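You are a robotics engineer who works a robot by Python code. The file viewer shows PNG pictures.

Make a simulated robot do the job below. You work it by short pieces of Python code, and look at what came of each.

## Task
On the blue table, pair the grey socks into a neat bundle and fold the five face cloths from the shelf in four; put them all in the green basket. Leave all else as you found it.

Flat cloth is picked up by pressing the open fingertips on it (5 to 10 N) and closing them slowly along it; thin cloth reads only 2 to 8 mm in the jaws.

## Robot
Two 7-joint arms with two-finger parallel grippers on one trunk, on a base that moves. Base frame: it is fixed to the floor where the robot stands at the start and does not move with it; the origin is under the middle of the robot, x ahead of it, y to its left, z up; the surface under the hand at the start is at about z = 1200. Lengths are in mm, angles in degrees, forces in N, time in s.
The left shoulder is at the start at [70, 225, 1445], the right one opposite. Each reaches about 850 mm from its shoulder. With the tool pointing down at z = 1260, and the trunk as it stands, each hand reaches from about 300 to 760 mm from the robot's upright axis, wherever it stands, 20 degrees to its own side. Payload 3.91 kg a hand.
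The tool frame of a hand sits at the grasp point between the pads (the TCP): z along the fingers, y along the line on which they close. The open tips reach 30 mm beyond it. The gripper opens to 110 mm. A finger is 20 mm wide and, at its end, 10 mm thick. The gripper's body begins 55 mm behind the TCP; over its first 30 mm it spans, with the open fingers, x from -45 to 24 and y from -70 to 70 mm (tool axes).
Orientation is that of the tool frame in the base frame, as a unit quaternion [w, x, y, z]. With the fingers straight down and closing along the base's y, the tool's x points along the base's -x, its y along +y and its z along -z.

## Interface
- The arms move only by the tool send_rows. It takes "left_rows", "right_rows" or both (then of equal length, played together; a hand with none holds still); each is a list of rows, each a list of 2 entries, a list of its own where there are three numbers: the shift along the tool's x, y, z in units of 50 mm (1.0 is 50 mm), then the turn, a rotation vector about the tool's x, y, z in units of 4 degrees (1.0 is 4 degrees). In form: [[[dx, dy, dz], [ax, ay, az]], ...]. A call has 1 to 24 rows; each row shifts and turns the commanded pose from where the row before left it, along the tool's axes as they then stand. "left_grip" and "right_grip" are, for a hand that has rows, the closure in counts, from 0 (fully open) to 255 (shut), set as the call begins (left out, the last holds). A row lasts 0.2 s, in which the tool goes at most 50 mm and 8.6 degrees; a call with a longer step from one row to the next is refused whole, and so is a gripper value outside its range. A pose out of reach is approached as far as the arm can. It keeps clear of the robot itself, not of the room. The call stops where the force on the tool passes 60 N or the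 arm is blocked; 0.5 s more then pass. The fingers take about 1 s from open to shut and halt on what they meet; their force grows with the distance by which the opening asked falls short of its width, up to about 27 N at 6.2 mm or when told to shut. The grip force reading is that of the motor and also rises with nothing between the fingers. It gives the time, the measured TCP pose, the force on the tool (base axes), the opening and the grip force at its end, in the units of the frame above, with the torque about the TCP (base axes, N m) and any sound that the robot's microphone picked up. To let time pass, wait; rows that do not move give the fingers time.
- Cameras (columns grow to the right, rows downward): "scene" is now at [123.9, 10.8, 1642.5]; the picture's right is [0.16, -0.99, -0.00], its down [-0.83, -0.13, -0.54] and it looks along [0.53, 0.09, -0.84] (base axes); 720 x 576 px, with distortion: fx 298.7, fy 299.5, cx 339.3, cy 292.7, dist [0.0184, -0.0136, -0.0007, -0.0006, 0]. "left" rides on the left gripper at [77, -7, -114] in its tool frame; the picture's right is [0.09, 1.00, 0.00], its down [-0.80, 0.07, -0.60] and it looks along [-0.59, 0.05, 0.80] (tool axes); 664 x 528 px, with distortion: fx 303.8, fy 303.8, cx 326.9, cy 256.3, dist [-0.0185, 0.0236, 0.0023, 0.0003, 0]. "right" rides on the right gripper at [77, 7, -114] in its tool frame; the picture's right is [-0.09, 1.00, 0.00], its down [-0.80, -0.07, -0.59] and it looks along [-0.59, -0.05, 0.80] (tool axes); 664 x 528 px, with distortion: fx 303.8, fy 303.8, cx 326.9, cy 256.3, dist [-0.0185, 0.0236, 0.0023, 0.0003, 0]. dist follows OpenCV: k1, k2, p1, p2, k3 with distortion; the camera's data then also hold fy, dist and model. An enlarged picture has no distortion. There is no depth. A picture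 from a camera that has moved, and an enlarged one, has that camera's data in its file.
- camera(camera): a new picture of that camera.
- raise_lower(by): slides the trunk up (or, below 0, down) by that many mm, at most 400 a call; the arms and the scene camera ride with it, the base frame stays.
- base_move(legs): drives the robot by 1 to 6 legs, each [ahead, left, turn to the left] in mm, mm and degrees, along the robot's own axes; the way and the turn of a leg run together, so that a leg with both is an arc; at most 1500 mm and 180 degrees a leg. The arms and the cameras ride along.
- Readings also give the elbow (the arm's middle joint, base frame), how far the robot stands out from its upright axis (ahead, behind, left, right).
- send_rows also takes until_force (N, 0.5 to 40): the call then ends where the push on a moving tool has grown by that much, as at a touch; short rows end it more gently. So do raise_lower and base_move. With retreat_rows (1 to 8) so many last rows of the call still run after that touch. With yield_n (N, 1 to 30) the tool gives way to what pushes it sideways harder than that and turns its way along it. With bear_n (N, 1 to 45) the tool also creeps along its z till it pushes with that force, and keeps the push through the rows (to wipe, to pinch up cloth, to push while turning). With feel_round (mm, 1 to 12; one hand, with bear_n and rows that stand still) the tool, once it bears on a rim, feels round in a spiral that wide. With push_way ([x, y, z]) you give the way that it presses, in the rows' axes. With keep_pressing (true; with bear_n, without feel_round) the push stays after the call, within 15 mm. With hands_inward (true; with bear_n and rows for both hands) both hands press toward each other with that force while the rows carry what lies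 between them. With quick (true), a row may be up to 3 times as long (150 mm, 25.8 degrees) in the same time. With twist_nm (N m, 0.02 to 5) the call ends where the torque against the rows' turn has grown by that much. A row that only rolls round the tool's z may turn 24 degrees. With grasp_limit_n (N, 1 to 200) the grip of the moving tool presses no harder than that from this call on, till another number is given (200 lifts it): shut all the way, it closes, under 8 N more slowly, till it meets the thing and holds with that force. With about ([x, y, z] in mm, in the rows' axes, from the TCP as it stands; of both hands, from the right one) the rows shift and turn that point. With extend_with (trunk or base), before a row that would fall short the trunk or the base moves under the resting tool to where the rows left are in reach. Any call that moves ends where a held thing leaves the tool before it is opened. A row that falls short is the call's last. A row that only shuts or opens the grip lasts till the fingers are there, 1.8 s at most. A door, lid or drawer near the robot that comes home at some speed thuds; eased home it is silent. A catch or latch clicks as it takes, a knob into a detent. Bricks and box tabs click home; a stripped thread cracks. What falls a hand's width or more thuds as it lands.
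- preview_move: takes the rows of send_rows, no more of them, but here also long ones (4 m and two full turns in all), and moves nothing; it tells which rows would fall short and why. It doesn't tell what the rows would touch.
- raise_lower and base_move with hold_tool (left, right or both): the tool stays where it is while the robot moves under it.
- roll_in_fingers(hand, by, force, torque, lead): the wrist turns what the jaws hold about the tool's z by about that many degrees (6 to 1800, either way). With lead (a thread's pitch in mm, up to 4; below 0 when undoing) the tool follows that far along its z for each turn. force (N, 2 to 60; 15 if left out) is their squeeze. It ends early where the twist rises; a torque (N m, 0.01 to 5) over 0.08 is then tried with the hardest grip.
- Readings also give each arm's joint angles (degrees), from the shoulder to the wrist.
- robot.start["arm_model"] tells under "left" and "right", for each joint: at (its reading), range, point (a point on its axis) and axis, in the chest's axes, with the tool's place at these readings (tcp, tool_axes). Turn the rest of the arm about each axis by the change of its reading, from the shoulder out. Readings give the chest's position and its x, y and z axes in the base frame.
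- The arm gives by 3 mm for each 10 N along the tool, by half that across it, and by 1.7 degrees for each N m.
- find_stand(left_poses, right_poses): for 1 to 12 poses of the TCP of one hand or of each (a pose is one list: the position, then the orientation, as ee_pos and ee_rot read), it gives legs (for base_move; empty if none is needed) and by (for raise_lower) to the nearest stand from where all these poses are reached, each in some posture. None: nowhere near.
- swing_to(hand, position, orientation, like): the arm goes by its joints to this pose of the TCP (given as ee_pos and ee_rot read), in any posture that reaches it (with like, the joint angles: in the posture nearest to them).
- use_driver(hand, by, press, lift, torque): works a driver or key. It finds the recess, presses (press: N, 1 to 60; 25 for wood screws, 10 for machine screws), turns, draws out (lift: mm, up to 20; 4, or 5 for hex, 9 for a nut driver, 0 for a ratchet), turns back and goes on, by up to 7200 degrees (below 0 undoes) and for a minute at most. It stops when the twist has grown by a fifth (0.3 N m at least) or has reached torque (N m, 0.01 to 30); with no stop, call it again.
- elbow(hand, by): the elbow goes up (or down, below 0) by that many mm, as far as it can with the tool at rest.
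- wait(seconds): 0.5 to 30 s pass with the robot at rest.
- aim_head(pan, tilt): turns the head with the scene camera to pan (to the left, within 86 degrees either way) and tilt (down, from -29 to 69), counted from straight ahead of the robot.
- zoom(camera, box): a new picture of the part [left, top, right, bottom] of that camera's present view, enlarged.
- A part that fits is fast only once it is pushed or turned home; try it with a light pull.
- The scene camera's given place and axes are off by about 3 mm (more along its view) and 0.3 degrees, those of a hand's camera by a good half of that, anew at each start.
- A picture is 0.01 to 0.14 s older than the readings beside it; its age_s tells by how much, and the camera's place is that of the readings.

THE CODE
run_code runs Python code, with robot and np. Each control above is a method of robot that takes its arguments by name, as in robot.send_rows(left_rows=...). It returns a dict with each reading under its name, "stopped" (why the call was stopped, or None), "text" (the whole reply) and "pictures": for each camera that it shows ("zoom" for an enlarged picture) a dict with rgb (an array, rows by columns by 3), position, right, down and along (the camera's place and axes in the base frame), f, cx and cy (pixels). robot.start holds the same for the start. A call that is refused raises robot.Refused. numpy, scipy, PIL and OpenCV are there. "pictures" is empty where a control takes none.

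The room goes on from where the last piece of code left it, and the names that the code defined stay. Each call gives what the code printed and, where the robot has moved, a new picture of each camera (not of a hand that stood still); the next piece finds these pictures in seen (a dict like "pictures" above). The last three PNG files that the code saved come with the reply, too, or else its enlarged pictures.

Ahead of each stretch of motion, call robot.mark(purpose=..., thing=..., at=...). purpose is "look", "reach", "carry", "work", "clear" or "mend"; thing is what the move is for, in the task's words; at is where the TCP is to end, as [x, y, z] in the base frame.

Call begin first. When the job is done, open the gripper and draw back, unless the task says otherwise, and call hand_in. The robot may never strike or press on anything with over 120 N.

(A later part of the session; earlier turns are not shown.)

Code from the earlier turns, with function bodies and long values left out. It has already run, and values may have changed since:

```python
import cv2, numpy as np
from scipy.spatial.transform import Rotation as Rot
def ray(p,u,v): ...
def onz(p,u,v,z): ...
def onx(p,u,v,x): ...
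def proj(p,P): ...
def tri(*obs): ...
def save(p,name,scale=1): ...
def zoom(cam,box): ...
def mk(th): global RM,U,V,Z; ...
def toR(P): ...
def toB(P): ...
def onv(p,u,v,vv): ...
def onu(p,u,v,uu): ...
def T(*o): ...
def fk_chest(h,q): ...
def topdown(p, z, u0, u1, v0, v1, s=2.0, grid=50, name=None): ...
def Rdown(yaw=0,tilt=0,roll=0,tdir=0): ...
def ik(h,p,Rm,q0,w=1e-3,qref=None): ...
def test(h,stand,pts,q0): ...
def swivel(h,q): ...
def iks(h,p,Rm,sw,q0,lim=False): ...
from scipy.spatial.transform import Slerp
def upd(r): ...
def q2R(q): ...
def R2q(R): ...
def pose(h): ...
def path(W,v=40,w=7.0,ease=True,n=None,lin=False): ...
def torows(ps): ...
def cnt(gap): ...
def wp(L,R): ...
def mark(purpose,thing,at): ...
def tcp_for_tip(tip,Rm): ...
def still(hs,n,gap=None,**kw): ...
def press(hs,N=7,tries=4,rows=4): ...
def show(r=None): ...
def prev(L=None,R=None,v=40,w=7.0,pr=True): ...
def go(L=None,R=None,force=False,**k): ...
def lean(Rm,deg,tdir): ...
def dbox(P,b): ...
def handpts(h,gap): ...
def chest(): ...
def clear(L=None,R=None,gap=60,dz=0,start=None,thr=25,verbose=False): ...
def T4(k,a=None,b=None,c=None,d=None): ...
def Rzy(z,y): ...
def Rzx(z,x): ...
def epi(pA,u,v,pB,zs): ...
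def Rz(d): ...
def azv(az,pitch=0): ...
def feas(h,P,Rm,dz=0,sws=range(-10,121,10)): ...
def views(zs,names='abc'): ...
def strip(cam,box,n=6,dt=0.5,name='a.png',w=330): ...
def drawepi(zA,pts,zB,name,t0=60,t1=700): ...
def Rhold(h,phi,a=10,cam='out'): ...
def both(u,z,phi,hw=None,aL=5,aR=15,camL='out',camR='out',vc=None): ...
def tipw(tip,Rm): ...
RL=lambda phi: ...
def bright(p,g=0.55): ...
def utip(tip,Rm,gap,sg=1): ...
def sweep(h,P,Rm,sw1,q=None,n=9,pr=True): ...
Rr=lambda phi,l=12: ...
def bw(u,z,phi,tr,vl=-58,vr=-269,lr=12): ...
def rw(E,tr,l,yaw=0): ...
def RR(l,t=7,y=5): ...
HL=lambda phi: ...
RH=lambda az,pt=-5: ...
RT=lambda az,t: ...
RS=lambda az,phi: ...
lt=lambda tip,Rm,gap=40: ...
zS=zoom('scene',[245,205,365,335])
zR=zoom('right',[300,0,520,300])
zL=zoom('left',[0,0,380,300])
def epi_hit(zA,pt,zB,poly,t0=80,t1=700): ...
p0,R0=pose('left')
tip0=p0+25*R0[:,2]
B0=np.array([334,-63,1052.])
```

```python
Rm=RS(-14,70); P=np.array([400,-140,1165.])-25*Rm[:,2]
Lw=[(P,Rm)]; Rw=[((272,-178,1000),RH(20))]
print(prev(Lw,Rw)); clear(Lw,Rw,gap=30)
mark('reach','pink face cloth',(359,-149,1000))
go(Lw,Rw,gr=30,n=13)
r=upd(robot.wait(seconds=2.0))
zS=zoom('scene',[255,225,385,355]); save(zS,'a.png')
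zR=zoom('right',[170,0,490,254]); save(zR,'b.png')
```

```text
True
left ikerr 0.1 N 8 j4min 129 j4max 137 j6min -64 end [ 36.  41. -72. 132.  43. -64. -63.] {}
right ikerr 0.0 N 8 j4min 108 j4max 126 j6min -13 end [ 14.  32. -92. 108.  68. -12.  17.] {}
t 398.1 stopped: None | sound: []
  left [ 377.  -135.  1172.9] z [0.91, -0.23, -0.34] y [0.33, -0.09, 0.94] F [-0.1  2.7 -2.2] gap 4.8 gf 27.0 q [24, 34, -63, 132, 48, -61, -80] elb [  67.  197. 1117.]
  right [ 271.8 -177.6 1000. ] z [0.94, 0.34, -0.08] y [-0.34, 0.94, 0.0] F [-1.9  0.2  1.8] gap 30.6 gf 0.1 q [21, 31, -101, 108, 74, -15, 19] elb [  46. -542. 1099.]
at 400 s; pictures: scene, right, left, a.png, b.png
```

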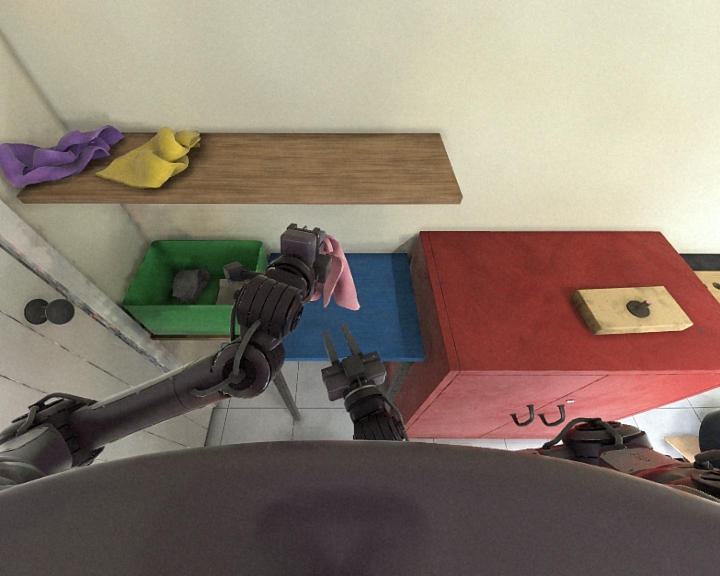

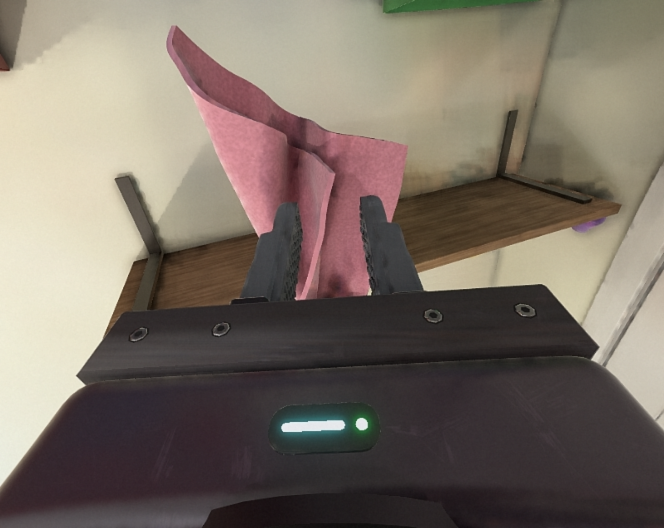

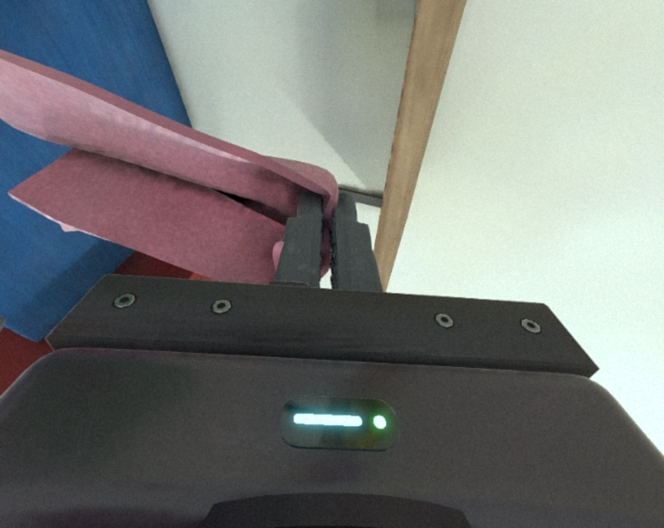

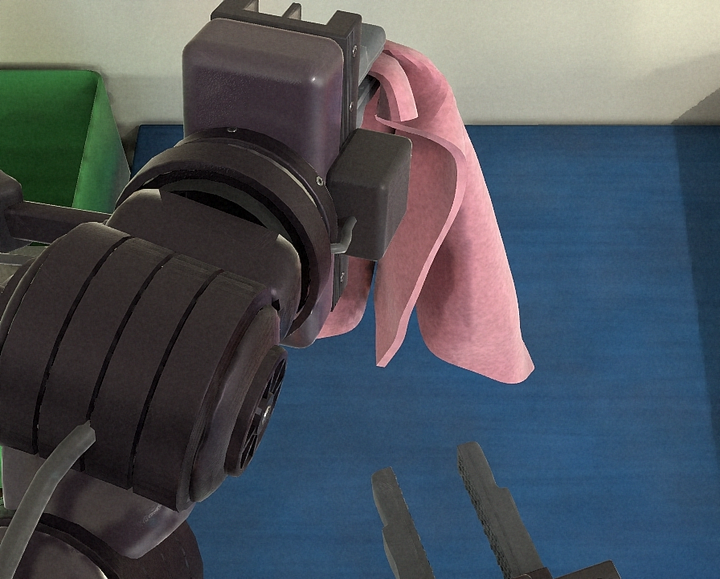

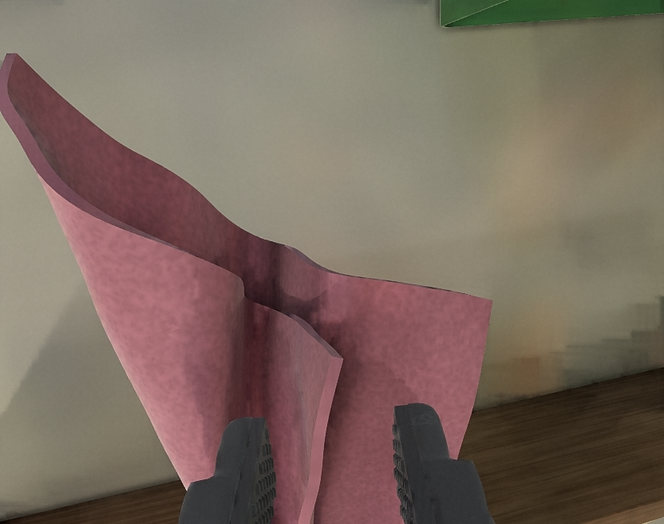

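```python
print('B',T((zS,381,365),(zR,337,357)))
for pt in [(318,335),(293,315),(245,298)]: print('e2',epi_hit(zR,pt,zS,[(381,365),(378,300),(380,260)]))
for pt in [(326,400),(315,470)]: print('e1',epi_hit(zR,pt,zS,[(381,365),(403,325),(425,270),(455,210),(461,170)]))
def track(cam,box,n=3,dt=0.5):
    ims=[]
    for i in range(n):
        if i: upd(robot.wait(seconds=dt))
        ims.append(np.array(zoom(cam,box)['rgb']))
    return ims
zR2=zoom('right',[170,0,490,254]); save(zR2,'b.png')
zS2b=zoom('scene',[255,225,385,355]); save(zS2b,'a.png')
```

```text
B (array([ 359.4, -144.7,  995.5]), [2.0, 2.0])
e2 (array([ 368., -146.,  989.]), np.float64(0.4))
e2 (array([ 407., -143.,  990.]), np.float64(0.1))
e2 (array([ 435., -156.,  986.]), np.float64(25.2))
e1 (array([ 356., -149., 1008.]), np.float64(0.5))
e1 (array([ 354., -157., 1033.]), np.float64(0.3))
at 400 s; pictures: b.png, a.png
```

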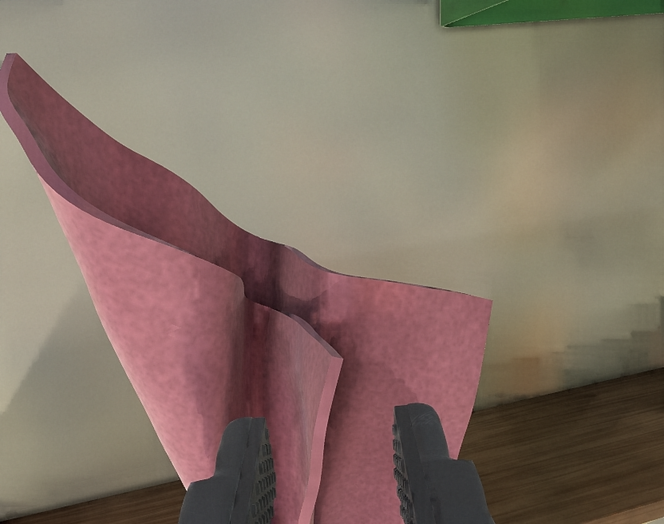

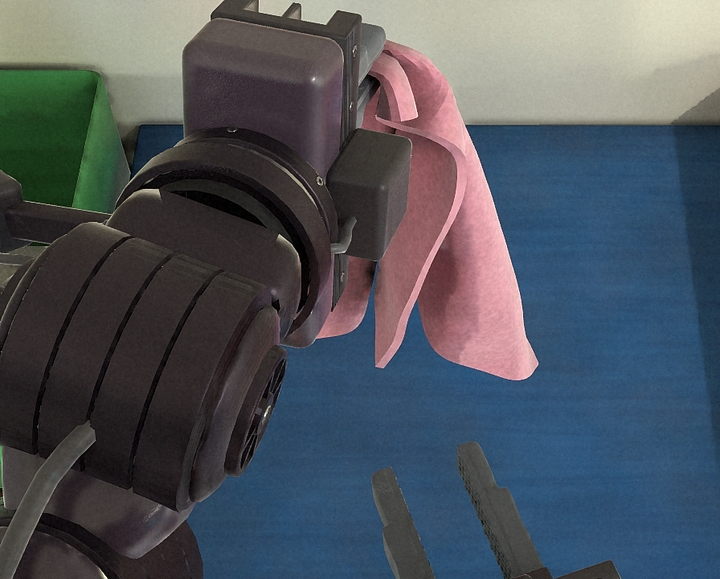

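```python
Rm=RH(14,-7)
Rw=[((318,-159,1005),Rm),((356,-150,1002),Rm)]
print(prev(None,Rw))
go(R=Rw,v=25)
zR2=zoom('right',[200,80,460,286]); save(zR2,'b.png')
r=still(['right'],1,gap=0); show(r)
zR2=zoom('right',[200,80,460,286]); save(zR2,'c.png')
zS2b=zoom('scene',[255,225,385,355]); save(zS2b,'a.png')
```

```text
True
t 402.0 stopped: None | sound: []
  left [ 377.  -134.5 1172.8] z [0.91, -0.23, -0.34] y [0.33, -0.09, 0.94] F [ 0.   2.3 -2.5] gap 4.8 gf 26.4 q [24, 34, -63, 132, 48, -61, -80] elb [  67.  197. 1117.]
  right [ 356.3 -150.6 1002.2] z [0.96, 0.24, -0.12] y [-0.25, 0.97, -0.0] F [-3.2  2.5  1.9] gap 30.6 gf 0.0 q [19, 21, -85, 98, 64, -22, 19] elb [  52. -496. 1080.]
t 403.2 stopped: None | sound: []
  left [ 377.1 -134.6 1172.7] z [0.91, -0.23, -0.34] y [0.33, -0.09, 0.94] F [ 0.1  2.4 -2.5] gap 4.8 gf 27.2 q [24, 34, -63, 132, 48, -61, -80] elb [  67.  197. 1117.]
  right [ 356.2 -150.2 1001.4] z [0.96, 0.25, -0.13] y [-0.25, 0.97, -0.0] F [-4.   1.4  0.9] gap 3.1 gf 26.6 q [19, 21, -85, 98, 64, -22, 19] elb [  52. -495. 1080.]
at 404 s; pictures: scene, right, b.png, c.png, a.png
```

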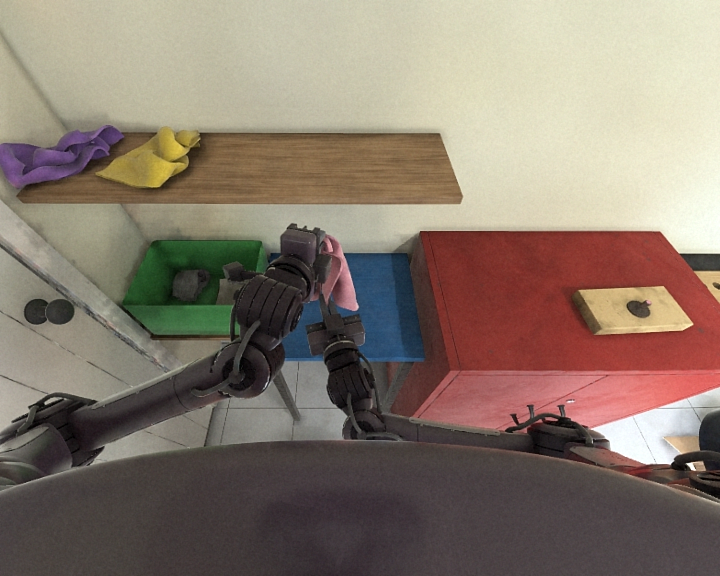

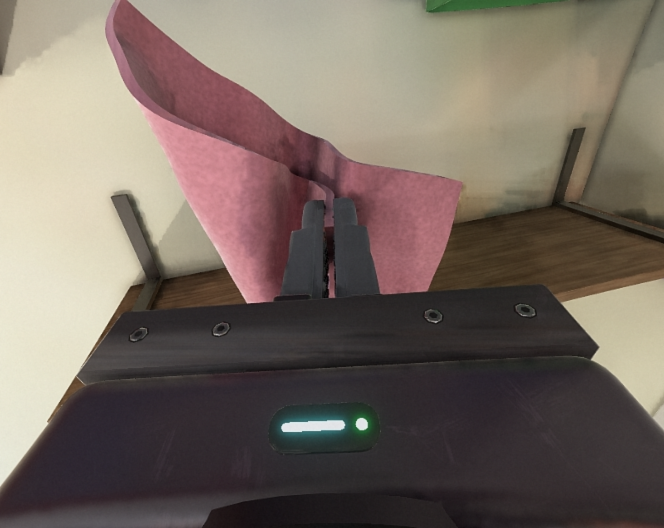

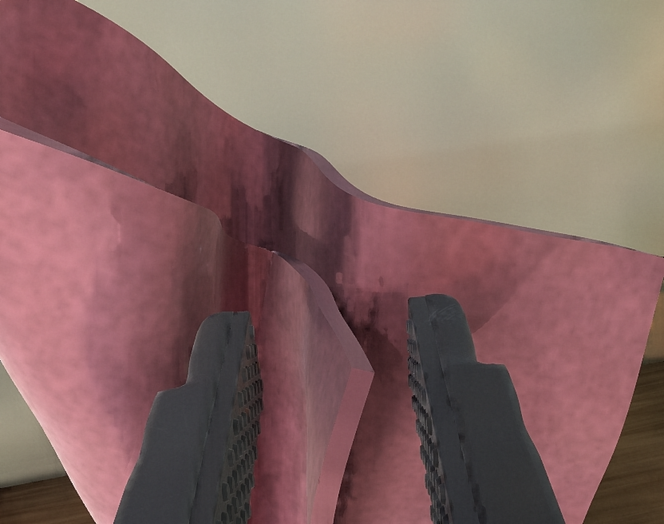

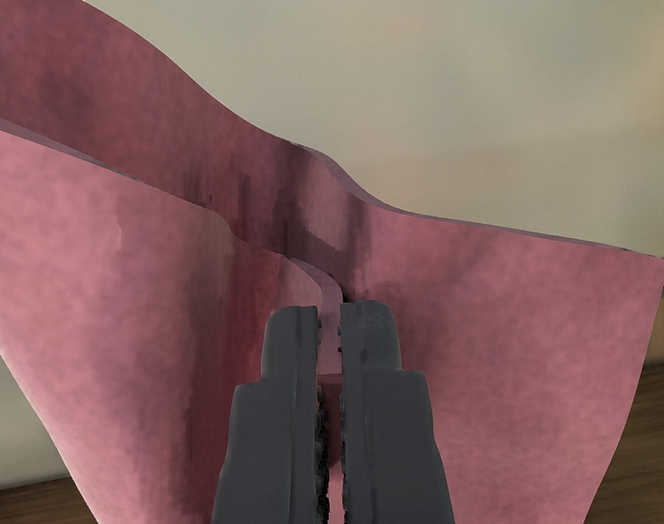

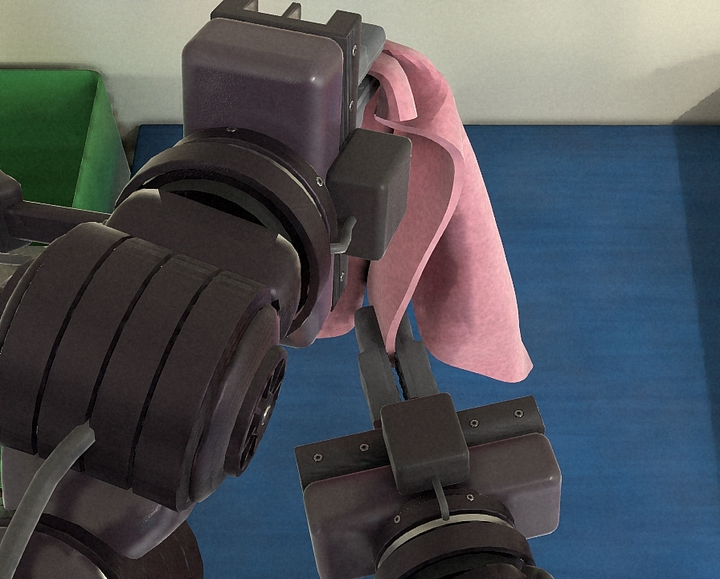

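```python
def pk(u,z,phi,vl=-82,vr=-284,aL=25,aR=15,dep=28):
    e2=np.array([np.sin(np.radians(phi)),0,-np.cos(np.radians(phi))])
    Ra=Rhold('left',phi,aL); Rb=Rhold('right',phi,aR)
    return (np.array([u,vl,z])+dep*e2-22*Ra[:,2],Ra),(np.array([u,vr,z],float),Rb)
l,r_=pk(300,1090,48)
def mid(a,b,f=.5): return Slerp([0,1],Rot.from_matrix(np.array([a,b])))(f).as_matrix()
Lw=[((345,-100,1140),mid(pose('left')[1],l[1])),l]
Rw=[((330,-232,1028),mid(pose('right')[1],r_[1])),r_]
pa=path(wp(Lw,Rw),30,7,True)
print([round(np.linalg.norm(a[0]+22*a[1][:,2]-b[0]-12*b[1][:,2])) for a,b in zip(pa['left'],pa['right'])])
print(prev(Lw,Rw)); clear(Lw,Rw,gap=5)
mark('work','pink face cloth',l[0])
go(Lw,Rw,v=30)
zS=zoom('scene',[230,230,450,406]); save(zS,'a.png')
```

```text
[168, 166, 163, 161, 159, 159, 160, 162, 165, 169, 174, 180, 188, 196, 200]
True
left ikerr 0.0 N 14 j4min 131 j4max 139 j6min -62 end [-13.  31.  -6. 138. -49. -48. -15.] {}
right ikerr 0.1 N 14 j4min 98 j4max 141 j6min -60 end [ 21.  59. -45. 141. -36. -60.  14.] {}
t 407.6 stopped: None | sound: []
  left [ 305.6  -72.8 1084.7] z [0.67, -0.42, -0.61] y [0.67, 0.0, 0.74] F [-0.1  1.2 -1.4] gap 4.8 gf 26.9 q [-15, 11, 3, 138, -62, -52, -24] elb [-106.  103. 1061.]
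  right [ 297.9 -283.9 1090.1] z [0.72, 0.26, -0.64] y [-0.67, 0.01, -0.74] F [-1.8  0.9 -0.7] gap 3.1 gf 27.1 q [45, 65, -70, 142, -33, -59, 25] elb [  64. -668. 1252.]
at 408 s; pictures: scene, right, left, a.png
```

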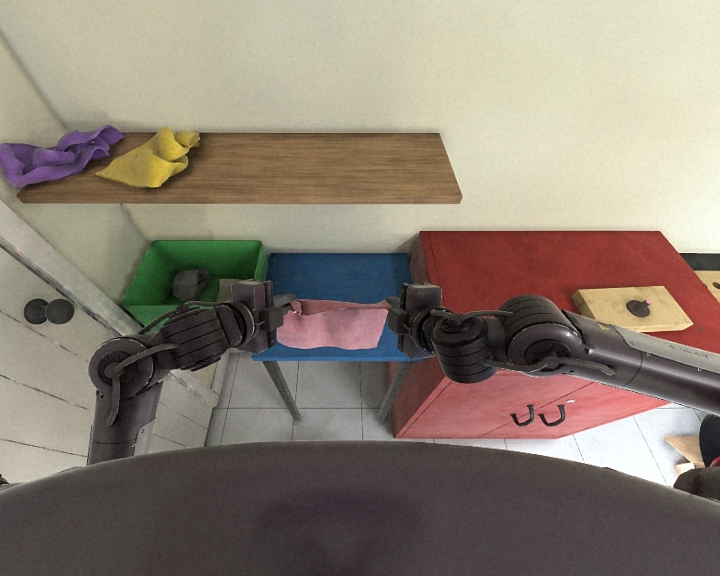

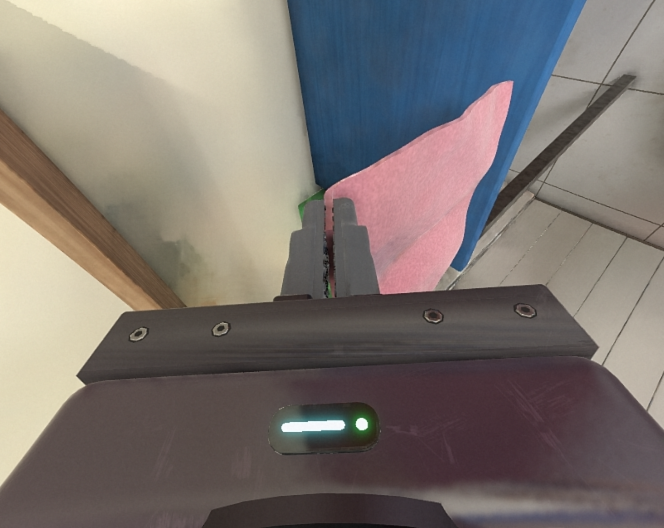

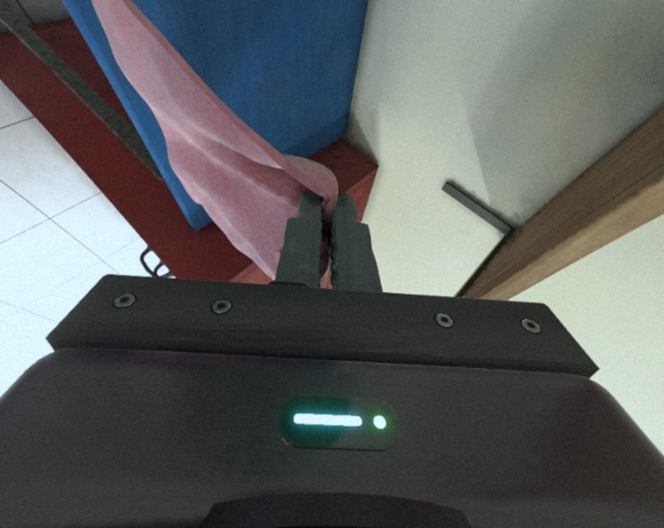

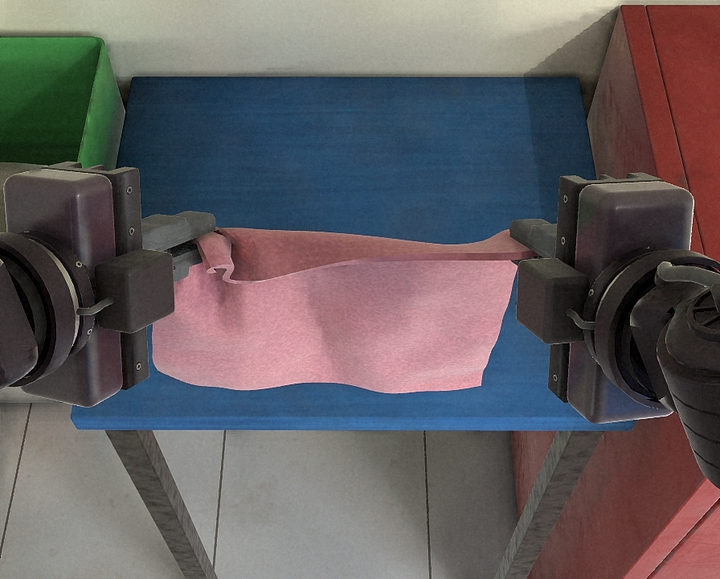

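```python
zS=zoom('scene',[262,280,332,336]); save(zS,'a.png')
zL=zoom('left',[60,0,420,300]); save(bright(zL,.7),'b.png')
zR=zoom('right',[260,60,560,320]); save(zR,'c.png')
```

```text
at 409 s; pictures: a.png, b.png, c.png
```

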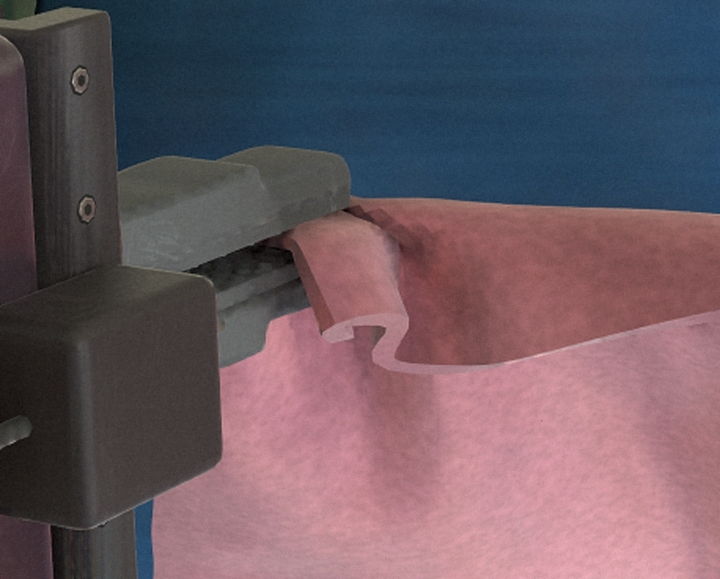

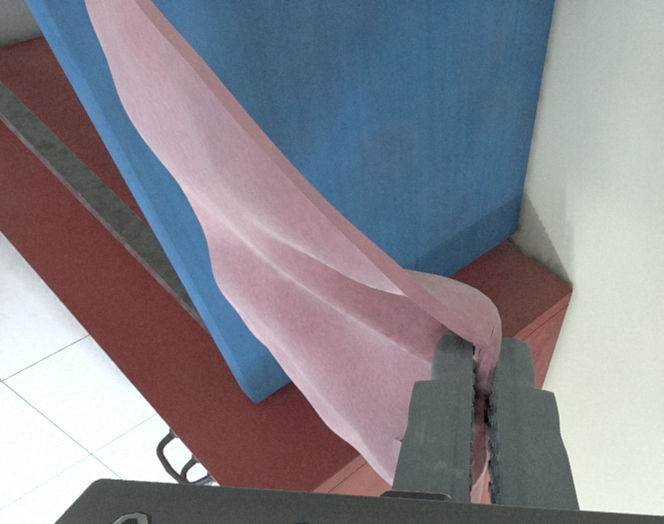

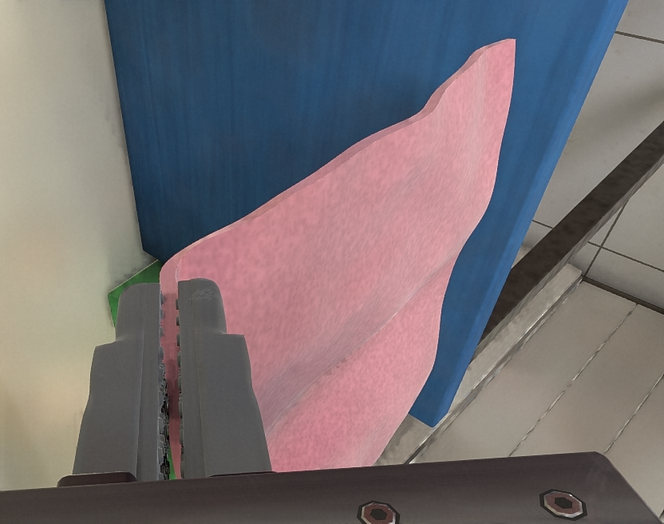

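```python
def seq(fn,pts,**k):
    w=[fn(*p,**k) for p in pts]; return [a for a,b in w],[b for a,b in w]
kw=dict(vl=-79,vr=-286,dep=33)
Lw,Rw=seq(pk,[(252,1045,40),(245,950,30),(320,905,28),(420,864,30),(486,848,35)],**kw)
print(prev(Lw,Rw)); clear(Lw,Rw,gap=5)
go(Lw,Rw,v=28)
p=zoom('scene',[240,250,440,410]); save(p,'a.png')
topdown(p,803,250,600,-400,50,s=2,name='b.png')
```

```text
True
left ikerr 0.0 N 16 j4min 62 j4max 139 j6min -51 end [ 24.  19. -31.  62. -33. -23. -36.] {('fing', 'table'): (4, 15), ('cam', 'bF'): (11, 15), ('cam', 'bR'): (11, 15)}
right ikerr 0.0 N 16 j4min 71 j4max 143 j6min -59 end [ 50.  32. -85.  71. -20. -24.   8.] {('fing', 'table'): (15, 15)}
t 412.7 stopped: None | sound: []
  left [493.6 -69.3 837.7] z [0.51, -0.42, -0.75] y [0.82, -0.0, 0.57] F [-0.6  0.7 -1.7] gap 4.8 gf 27.1 q [17, 8, -10, 64, -35, -34, -55] elb [  61.   81. 1071.]
  right [ 486.4 -285.   848.1] z [0.55, 0.26, -0.79] y [-0.82, -0.0, -0.57] F [-3.   2.1 -0.6] gap 3.1 gf 27.0 q [46, 32, -78, 73, -21, -25, 4] elb [ 147. -549. 1168.]
at 413 s; pictures: scene, right, left, a.png, b.png
```

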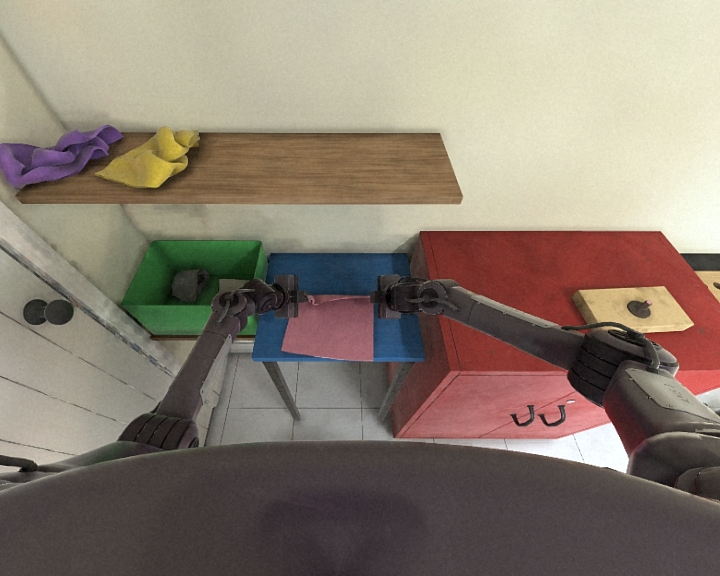

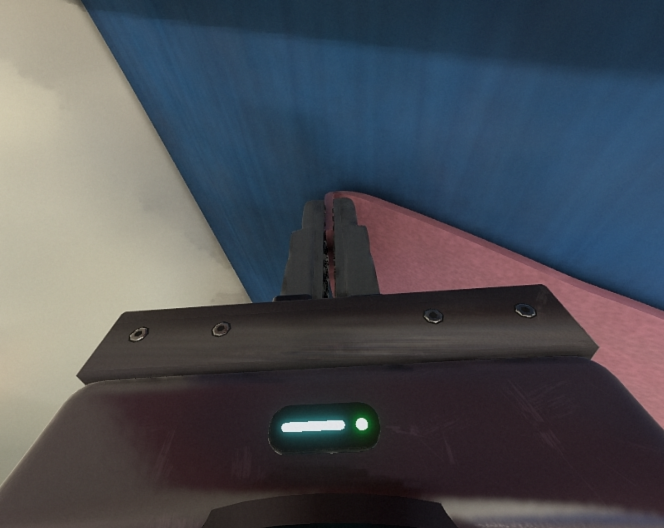

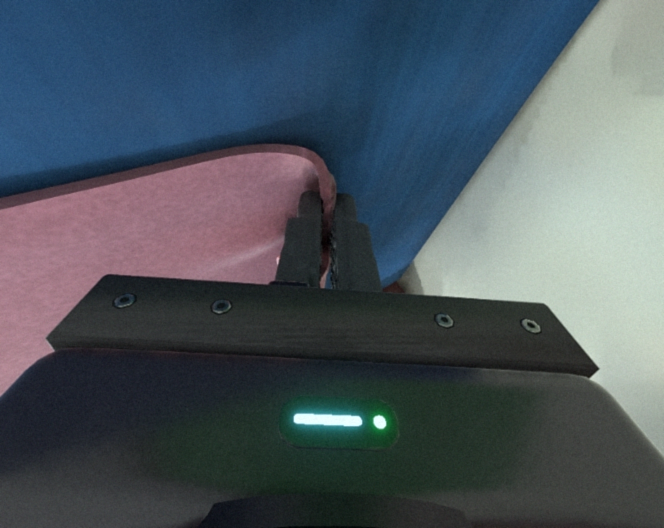

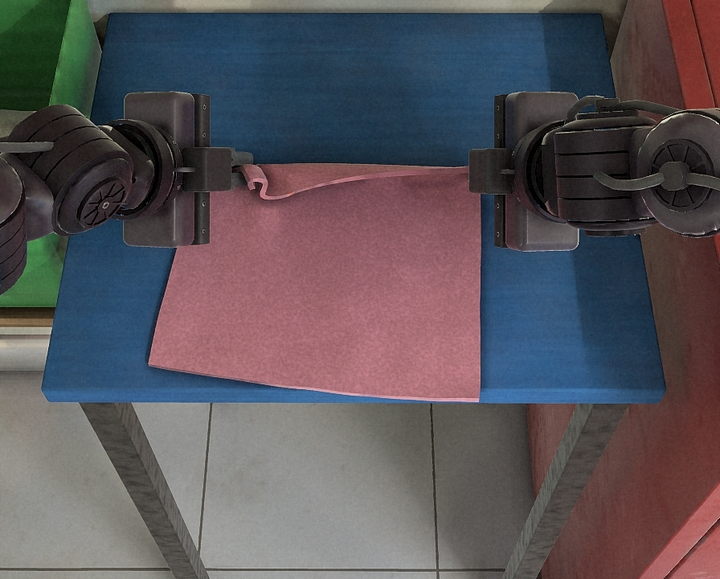

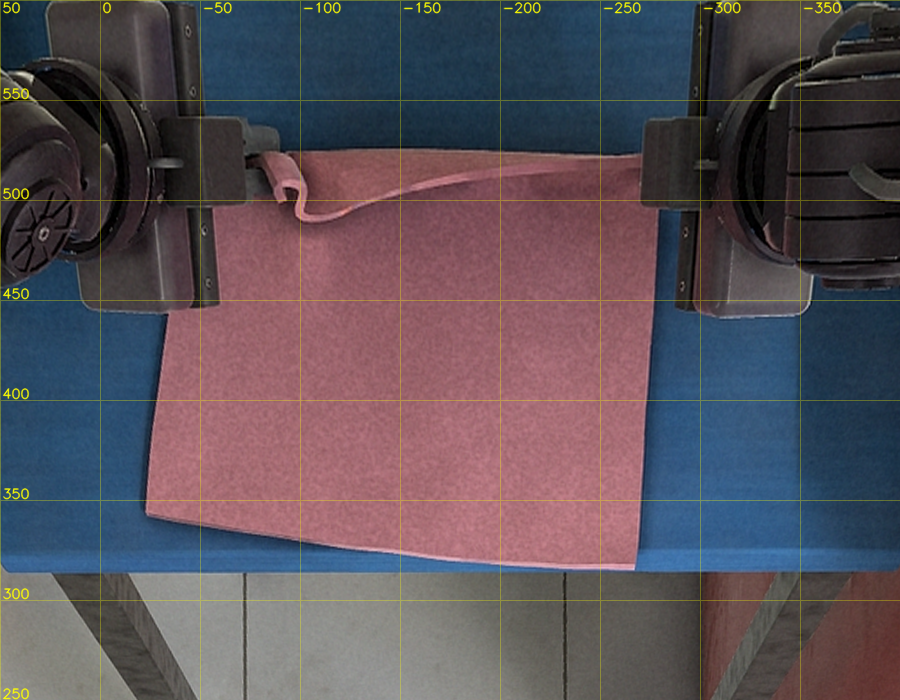

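```python
def padw(pad,Rm): return (np.array(pad,float)-22*Rm[:,2],Rm)
Lw=[padw((492,-76,857),Rz(-1)@Rhold('left',36,25)),padw((453,-70,878),Rz(-3)@Rhold('left',40,25)),padw((413,-64,857),Rz(-5)@Rhold('left',45,25)),padw((386,-59,822),Rz(-6)@Rhold('left',52,25))]
Rw=[((474,-282,885),Rz(-1)@Rhold('right',35,15)),((429,-275,913),Rz(-3)@Rhold('right',38,15)),((367,-268,888),Rz(-5)@Rhold('right',42,15)),((322,-263,840),Rz(-6)@Rhold('right',48,15))]
pa=path(wp(Lw,Rw),30,7,True)
print([round(np.linalg.norm(a[0]+22*a[1][:,2]-b[0]-12*b[1][:,2])) for a,b in zip(pa['left'],pa['right'])])
print(prev(Lw,Rw)); clear(Lw,Rw,gap=5)
mark('work','pink face cloth',Lw[-1][0])
go(Lw,Rw,v=30)
p=zoom('scene',[240,250,440,410]); save(p,'a.png')
topdown(p,810,250,600,-400,50,s=2,name='b.png')
```

```text
[204, 204, 204, 204, 205, 205, 206, 207, 208, 209, 209]
True
left ikerr 0.0 N 9 j4min 62 j4max 91 j6min -37 end [-10.  20. -14.  88. -25. -12. -62.] {('fing', 'table'): (5, 0), ('body', 'table'): (19, 8), ('cam', 'bF'): (12, 0), ('cam', 'bR'): (12, 0)}
right ikerr 0.0 N 9 j4min 71 j4max 103 j6min -47 end [  36.   39. -104.   97.   33.  -45.  -14.] {('fing', 'table'): (10, 8)}
t 415.2 stopped: None | sound: []
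  left [370.5 -47.7 832.6] z [0.68, -0.49, -0.55] y [0.6, -0.06, 0.8] F [-1.5  2.4  1. ] gap 4.8 gf 26.9 q [-11, 14, -7, 87, -29, -13, -69] elb [ -84.  114. 1060.]
  right [ 321.9 -262.9  839.3] z [0.75, 0.18, -0.64] y [-0.66, 0.07, -0.75] F [-0.3  0.4  0.5] gap 3.1 gf 27.3 q [36, 39, -105, 97, 35, -45, -14] elb [  97. -580. 1151.]
at 415 s; pictures: scene, right, left, a.png, b.png
```

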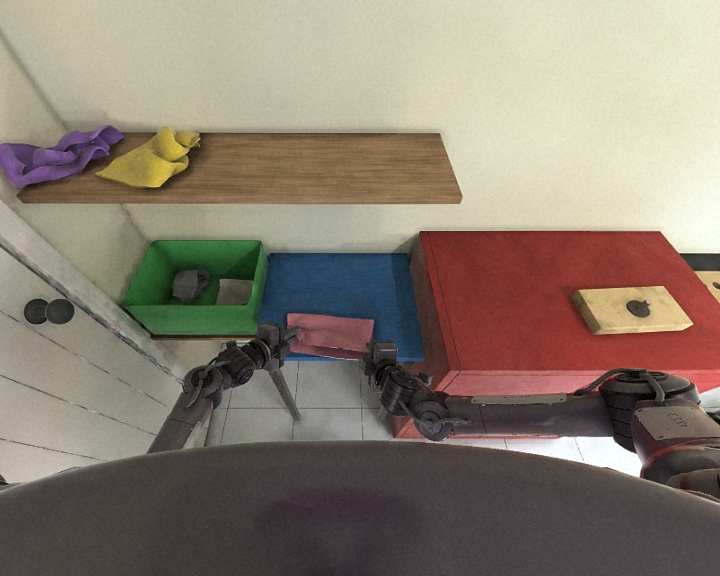

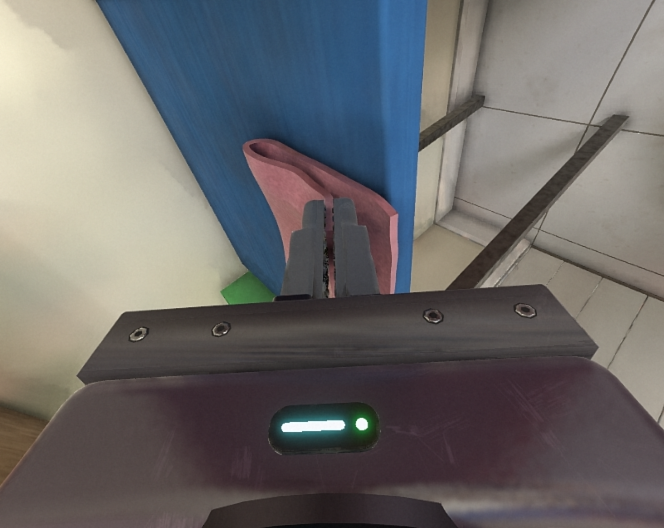

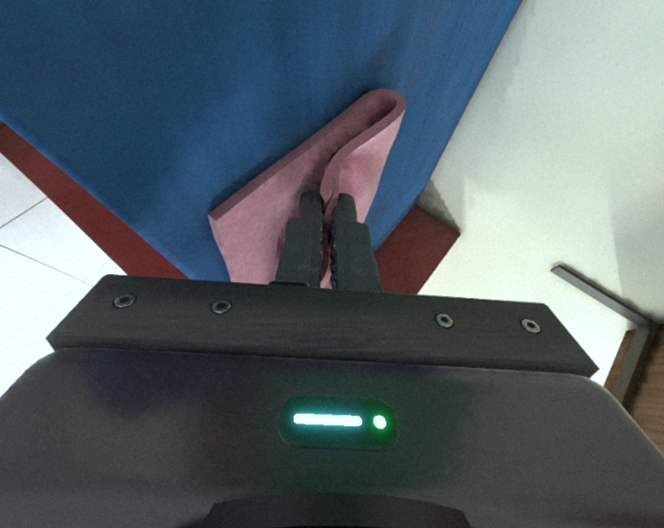

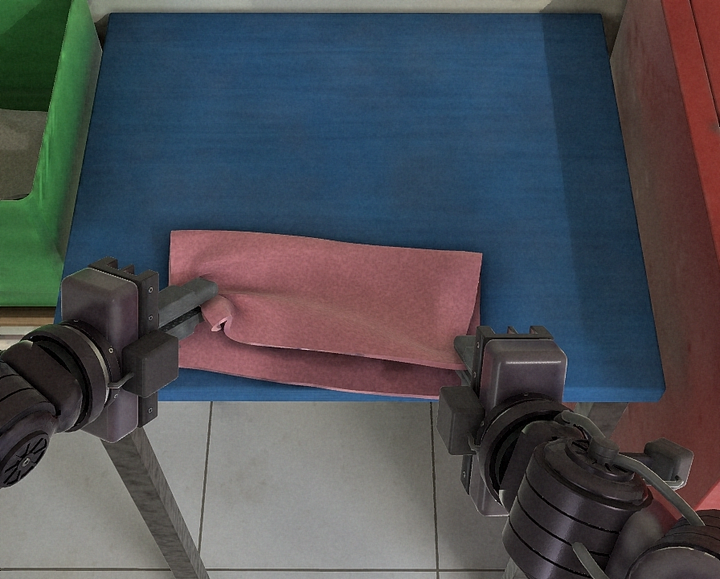

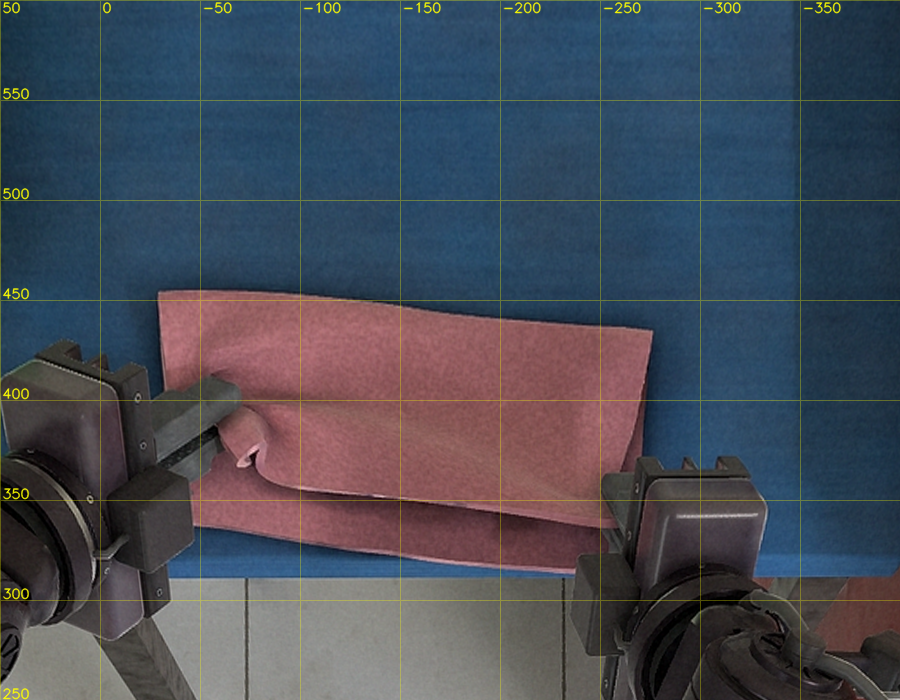

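```python
pl,Rl=pose('left'); pr,Rrr=pose('right')
mark('clear','pink face cloth',(275,10,905))
go([(pl+[0,3,1],Rl)],[(pr+[0,-3,-1],Rrr)],gl=22,gr=22,n=3,ease=False,quiet=True)
Rp=lean(Rdown(-5,6),5,90)
Lw=[(pl-28*Rl[:,2]+[2,20,-2],Rl),((305,10,875),Rhold('left',58,14)),((255,0,900),Rhold('left',62,5))]
Rw=[(pr-30*Rrr[:,2]+[0,-12,2],Rrr),((312,-295,905),mid(Rrr,Rp,.4)),((365,-268,925),Rp)]
print(prev(Lw,Rw)); clear(Lw,Rw,gap=22)
go(Lw,Rw,v=32)
p=zoom('scene',[240,250,440,410]); save(p,'a.png')
topdown(p,810,250,600,-400,50,s=2,name='b.png')
```

```text
!! left off by 4.6
True
left ikerr 0.0 N 18 j4min 87 j4max 116 j6min -13 end [-43.  13. -13. 116.  11. -10. -83.] {('fing', 'table'): (2, 0), ('body', 'table'): (18, 0)}
right ikerr 0.0 N 18 j4min 96 j4max 113 j6min -95 end [  5.  -5. -15.  96.   0. -95.  20.] {('fing', 'table'): (3, 0)}
t 420.7 stopped: None | sound: []
  left [255.1   1.1 898.3] z [0.87, -0.09, -0.48] y [0.48, -0.01, 0.88] F [ 0.4  2.8 -1.4] gap 21.8 gf 0.0 q [-45, 4, -6, 117, 2, -10, -90] elb [-244.   60. 1124.]
  right [ 365.9 -269.7  924.1] z [0.1, 0.08, -0.99] y [0.09, 0.99, 0.09] F [-1.6  1.9 -1.2] gap 22.1 gf 0.0 q [5, -6, -12, 96, -13, -96, 30] elb [   2. -372. 1055.]
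at 421 s; pictures: scene, right, left, a.png, b.png
```

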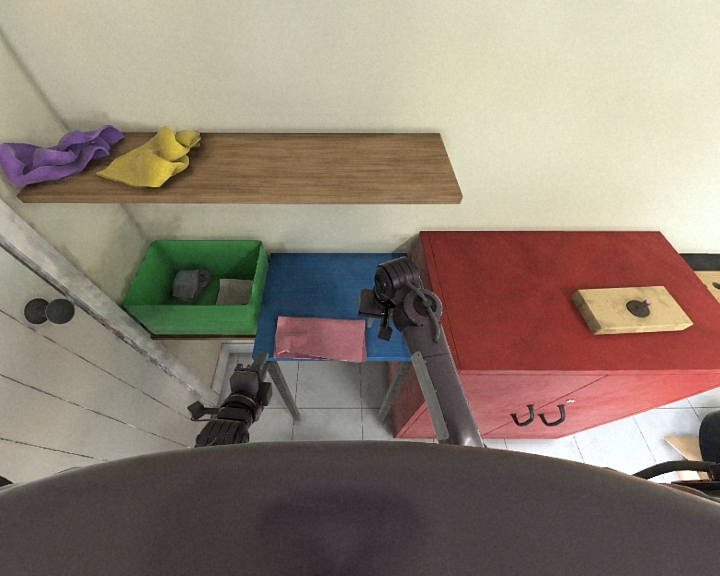

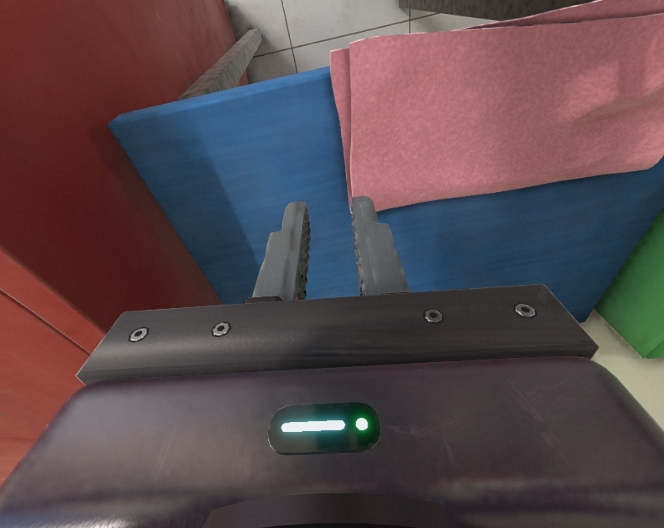

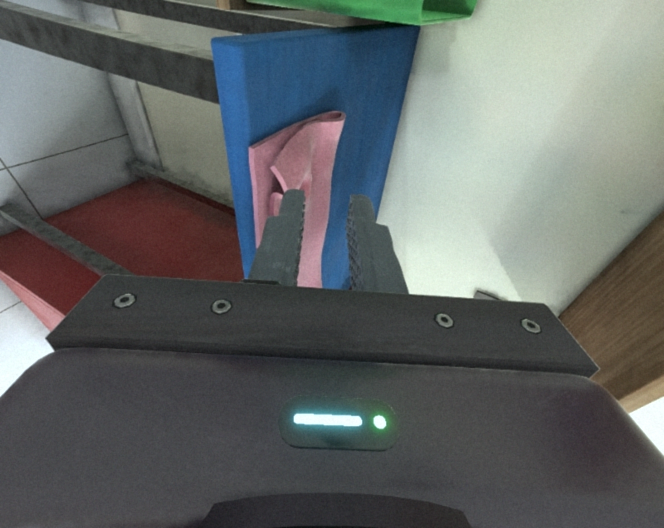

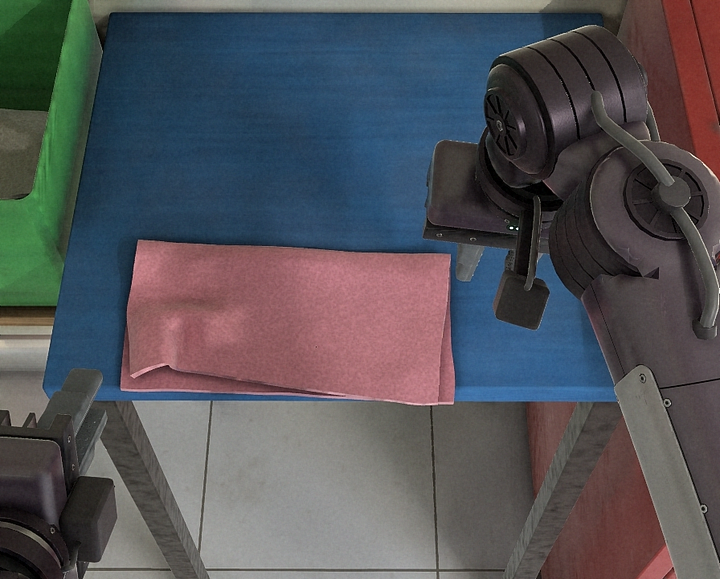

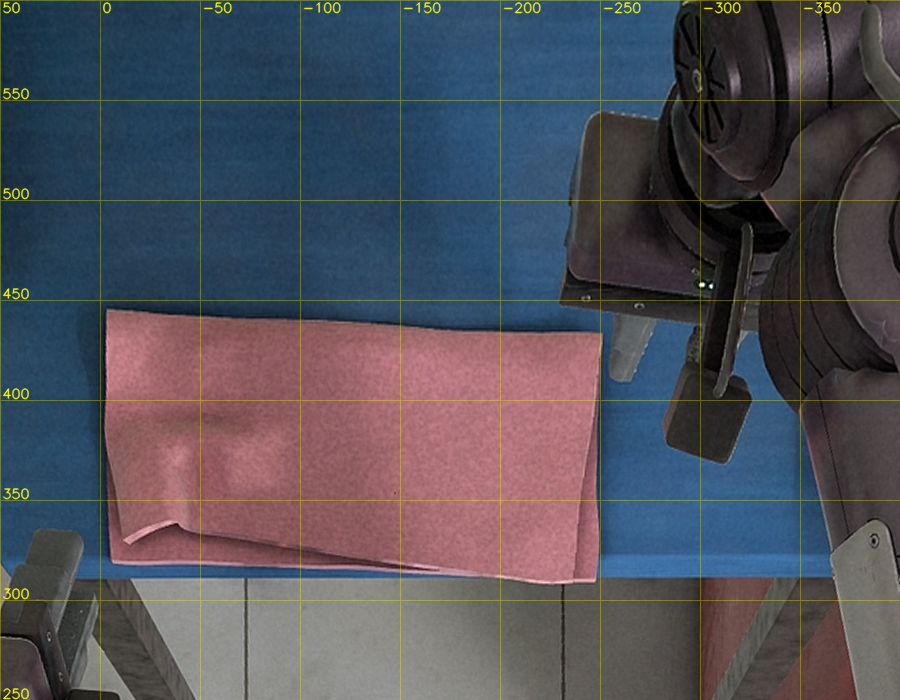

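```python
for l in (0,5,10):
  for t in (6,14):
    Rm=RR(l,t,-2); print(l,t,feas('right',tcp_for_tip((380,-33,826),Rm),Rm,sws=range(0,91,30)))
for l in (5,0,-5):
    Rm=RR(l,7,-2); print('L',l,feas('left',tcp_for_tip((372,-220,826),Rm),Rm,sws=range(0,91,30)))
Rm=RR(-5,7,-2); print('L0',feas('left',tcp_for_tip((382,-18,811),Rm),Rm,sws=range(0,91,30)))
```

```text
0 6 [(30, [35, -20, -42, 41, -23, -74, 70]), (60, [46, -21, -52, 29, -47, -62, 98])]
0 14 [(30, [30, -16, -51, 51, -9, -73, 64]), (60, [43, -15, -63, 42, -44, -62, 105]), (90, [54, -18, -81, 36, -56, -45, 127])]
5 6 [(30, [33, -17, -41, 45, -30, -71, 75]), (60, [45, -17, -54, 35, -51, -56, 103]), (90, [54, -19, -72, 29, -59, -38, 120])]
5 14 [(30, [28, -13, -49, 55, -16, -70, 69]), (60, [42, -11, -63, 48, -46, -58, 108]), (90, [55, -13, -84, 43, -55, -39, 132])]
10 6 [(30, [32, -15, -39, 48, -35, -67, 78]), (60, [44, -13, -56, 40, -53, -51, 106]), (90, [55, -13, -79, 37, -58, -30, 127])]
10 14 [(0, [16, -22, -36, 59, 21, -66, 22]), (30, [27, -11, -47, 58, -22, -66, 73]), (60, [41, -7, -64, 53, -45, -53, 109]), (90, [55, -8, -87, 50, -52, -34, 134])]
L 5 [(0, [20, -19, -38, 57, 56, -78, -15]), (30, [26, -6, -40, 63, -38, -83, 74]), (60, [42, -4, -56, 51, -69, -65, 114]), (90, [55, -4, -81, 50, -72, -41, 132])]
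L 0 [(0, [16, -17, -35, 65, 45, -79, -9]), (30, [26, -4, -37, 64, -46, -79, 79]), (60, [41, 0, -56, 56, -68, -59, 114]), (90, [56, 1, -83, 56, -69, -36, 133])]
L -5 [(0, [12, -14, -30, 71, 28, -79, 3]), (30, [25, -2, -35, 66, -51, -74, 83]), (60, [40, 4, -57, 61, -66, -54, 113]), (90, [56, 6, -84, 61, -64, -32, 133])]
L0 [(0, [5, -2, -1, 84, -19, -82, 18]), (30, [17, 15, -15, 75, -66, -66, 77]), (60, [31, 29, -44, 75, -68, -46, 99]), (90, [52, 36, -80, 77, -59, -25, 118])]
at 421 s; pictures: none, as the robot has not moved
```

```python
Rp=RR(5,10,-2)
tip=np.array([372,-231,811.])
W1=[tipw(tip+[0,-3,35],Rp),tipw(tip,Rp)]
W2=[tipw((373,-213,848),RR(5,11,-2)),tipw((376,-148,893),RR(5,12,-2)),tipw((379,-82,873),RR(4,13,-2)),tipw((381,-52,846),RR(3,13,-2)),tipw((382,-43,828),RR(2,13,-2))]
W3=[tipw((385,-30,870),RR(3,14,-2)),tipw((462,-66,860),RR(5,22,0)),tipw((458,-66,805),RR(0,22,0)),tipw((415,-66,805),RR(0,20,0))]
print(prev(None,W1+W2+W3)); clear(None,W1+W2+W3,gap=40)
```

```text
PREVIEW: right hand would fall short: row 8 (row 8: the arm would meet the robot's body; short by 25.0 mm and 0.0 degrees; another posture of the arm reaches the last pose; with extend_with the robot looks for a place from which the rows are in reach)
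False
right ikerr 0.0 N 20 j4min 38 j4max 95 j6min -96 end [ 28. -14. -51.  50.   5. -65.  48.] {('fing', 'table'): (1, 18)}
at 421 s; pictures: scene
```

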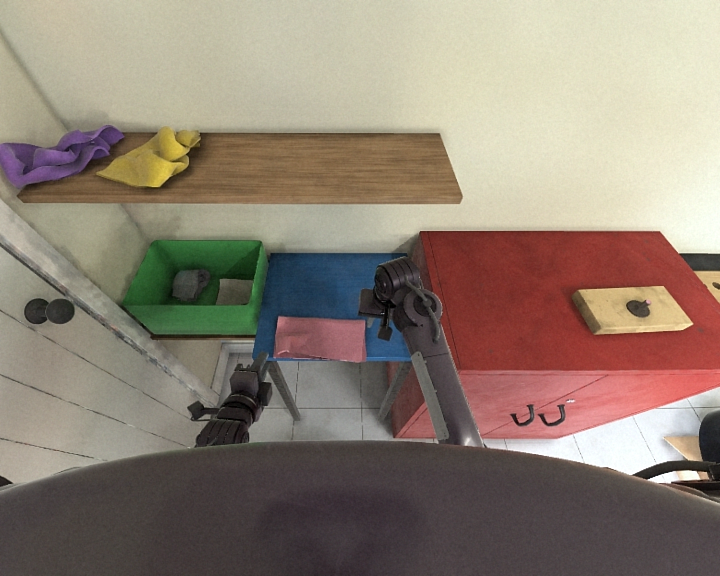

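```python
RG=Rhold('left',80,0)
Lp=[((215,-30,830),Rhold('left',76,0)),((212,-62,810),RG)]+[(None,None)]*9
print(prev(Lp,W1+W2+W3))
Lp2=[((215,40,830),Rhold('left',76,0)),((212,80,810),RG)]+[(None,None)]*9
print(prev(Lp2,W1+W2+W3))
```

```text
PREVIEW: right hand would fall short: row 9 (row 9: the arm would meet the robot's body; short by 24.0 mm and 0.0 degrees; another posture of the arm reaches the last pose; with extend_with the robot looks for a place from which the rows are in reach)
False
PREVIEW: right hand would fall short: row 10 (row 10: the arm would meet the robot's body; short by 36.0 mm and 1.0 degrees; another posture of the arm reaches the last pose; with extend_with the robot looks for a place from which the rows are in reach)
False
at 421 s; pictures: scene
```

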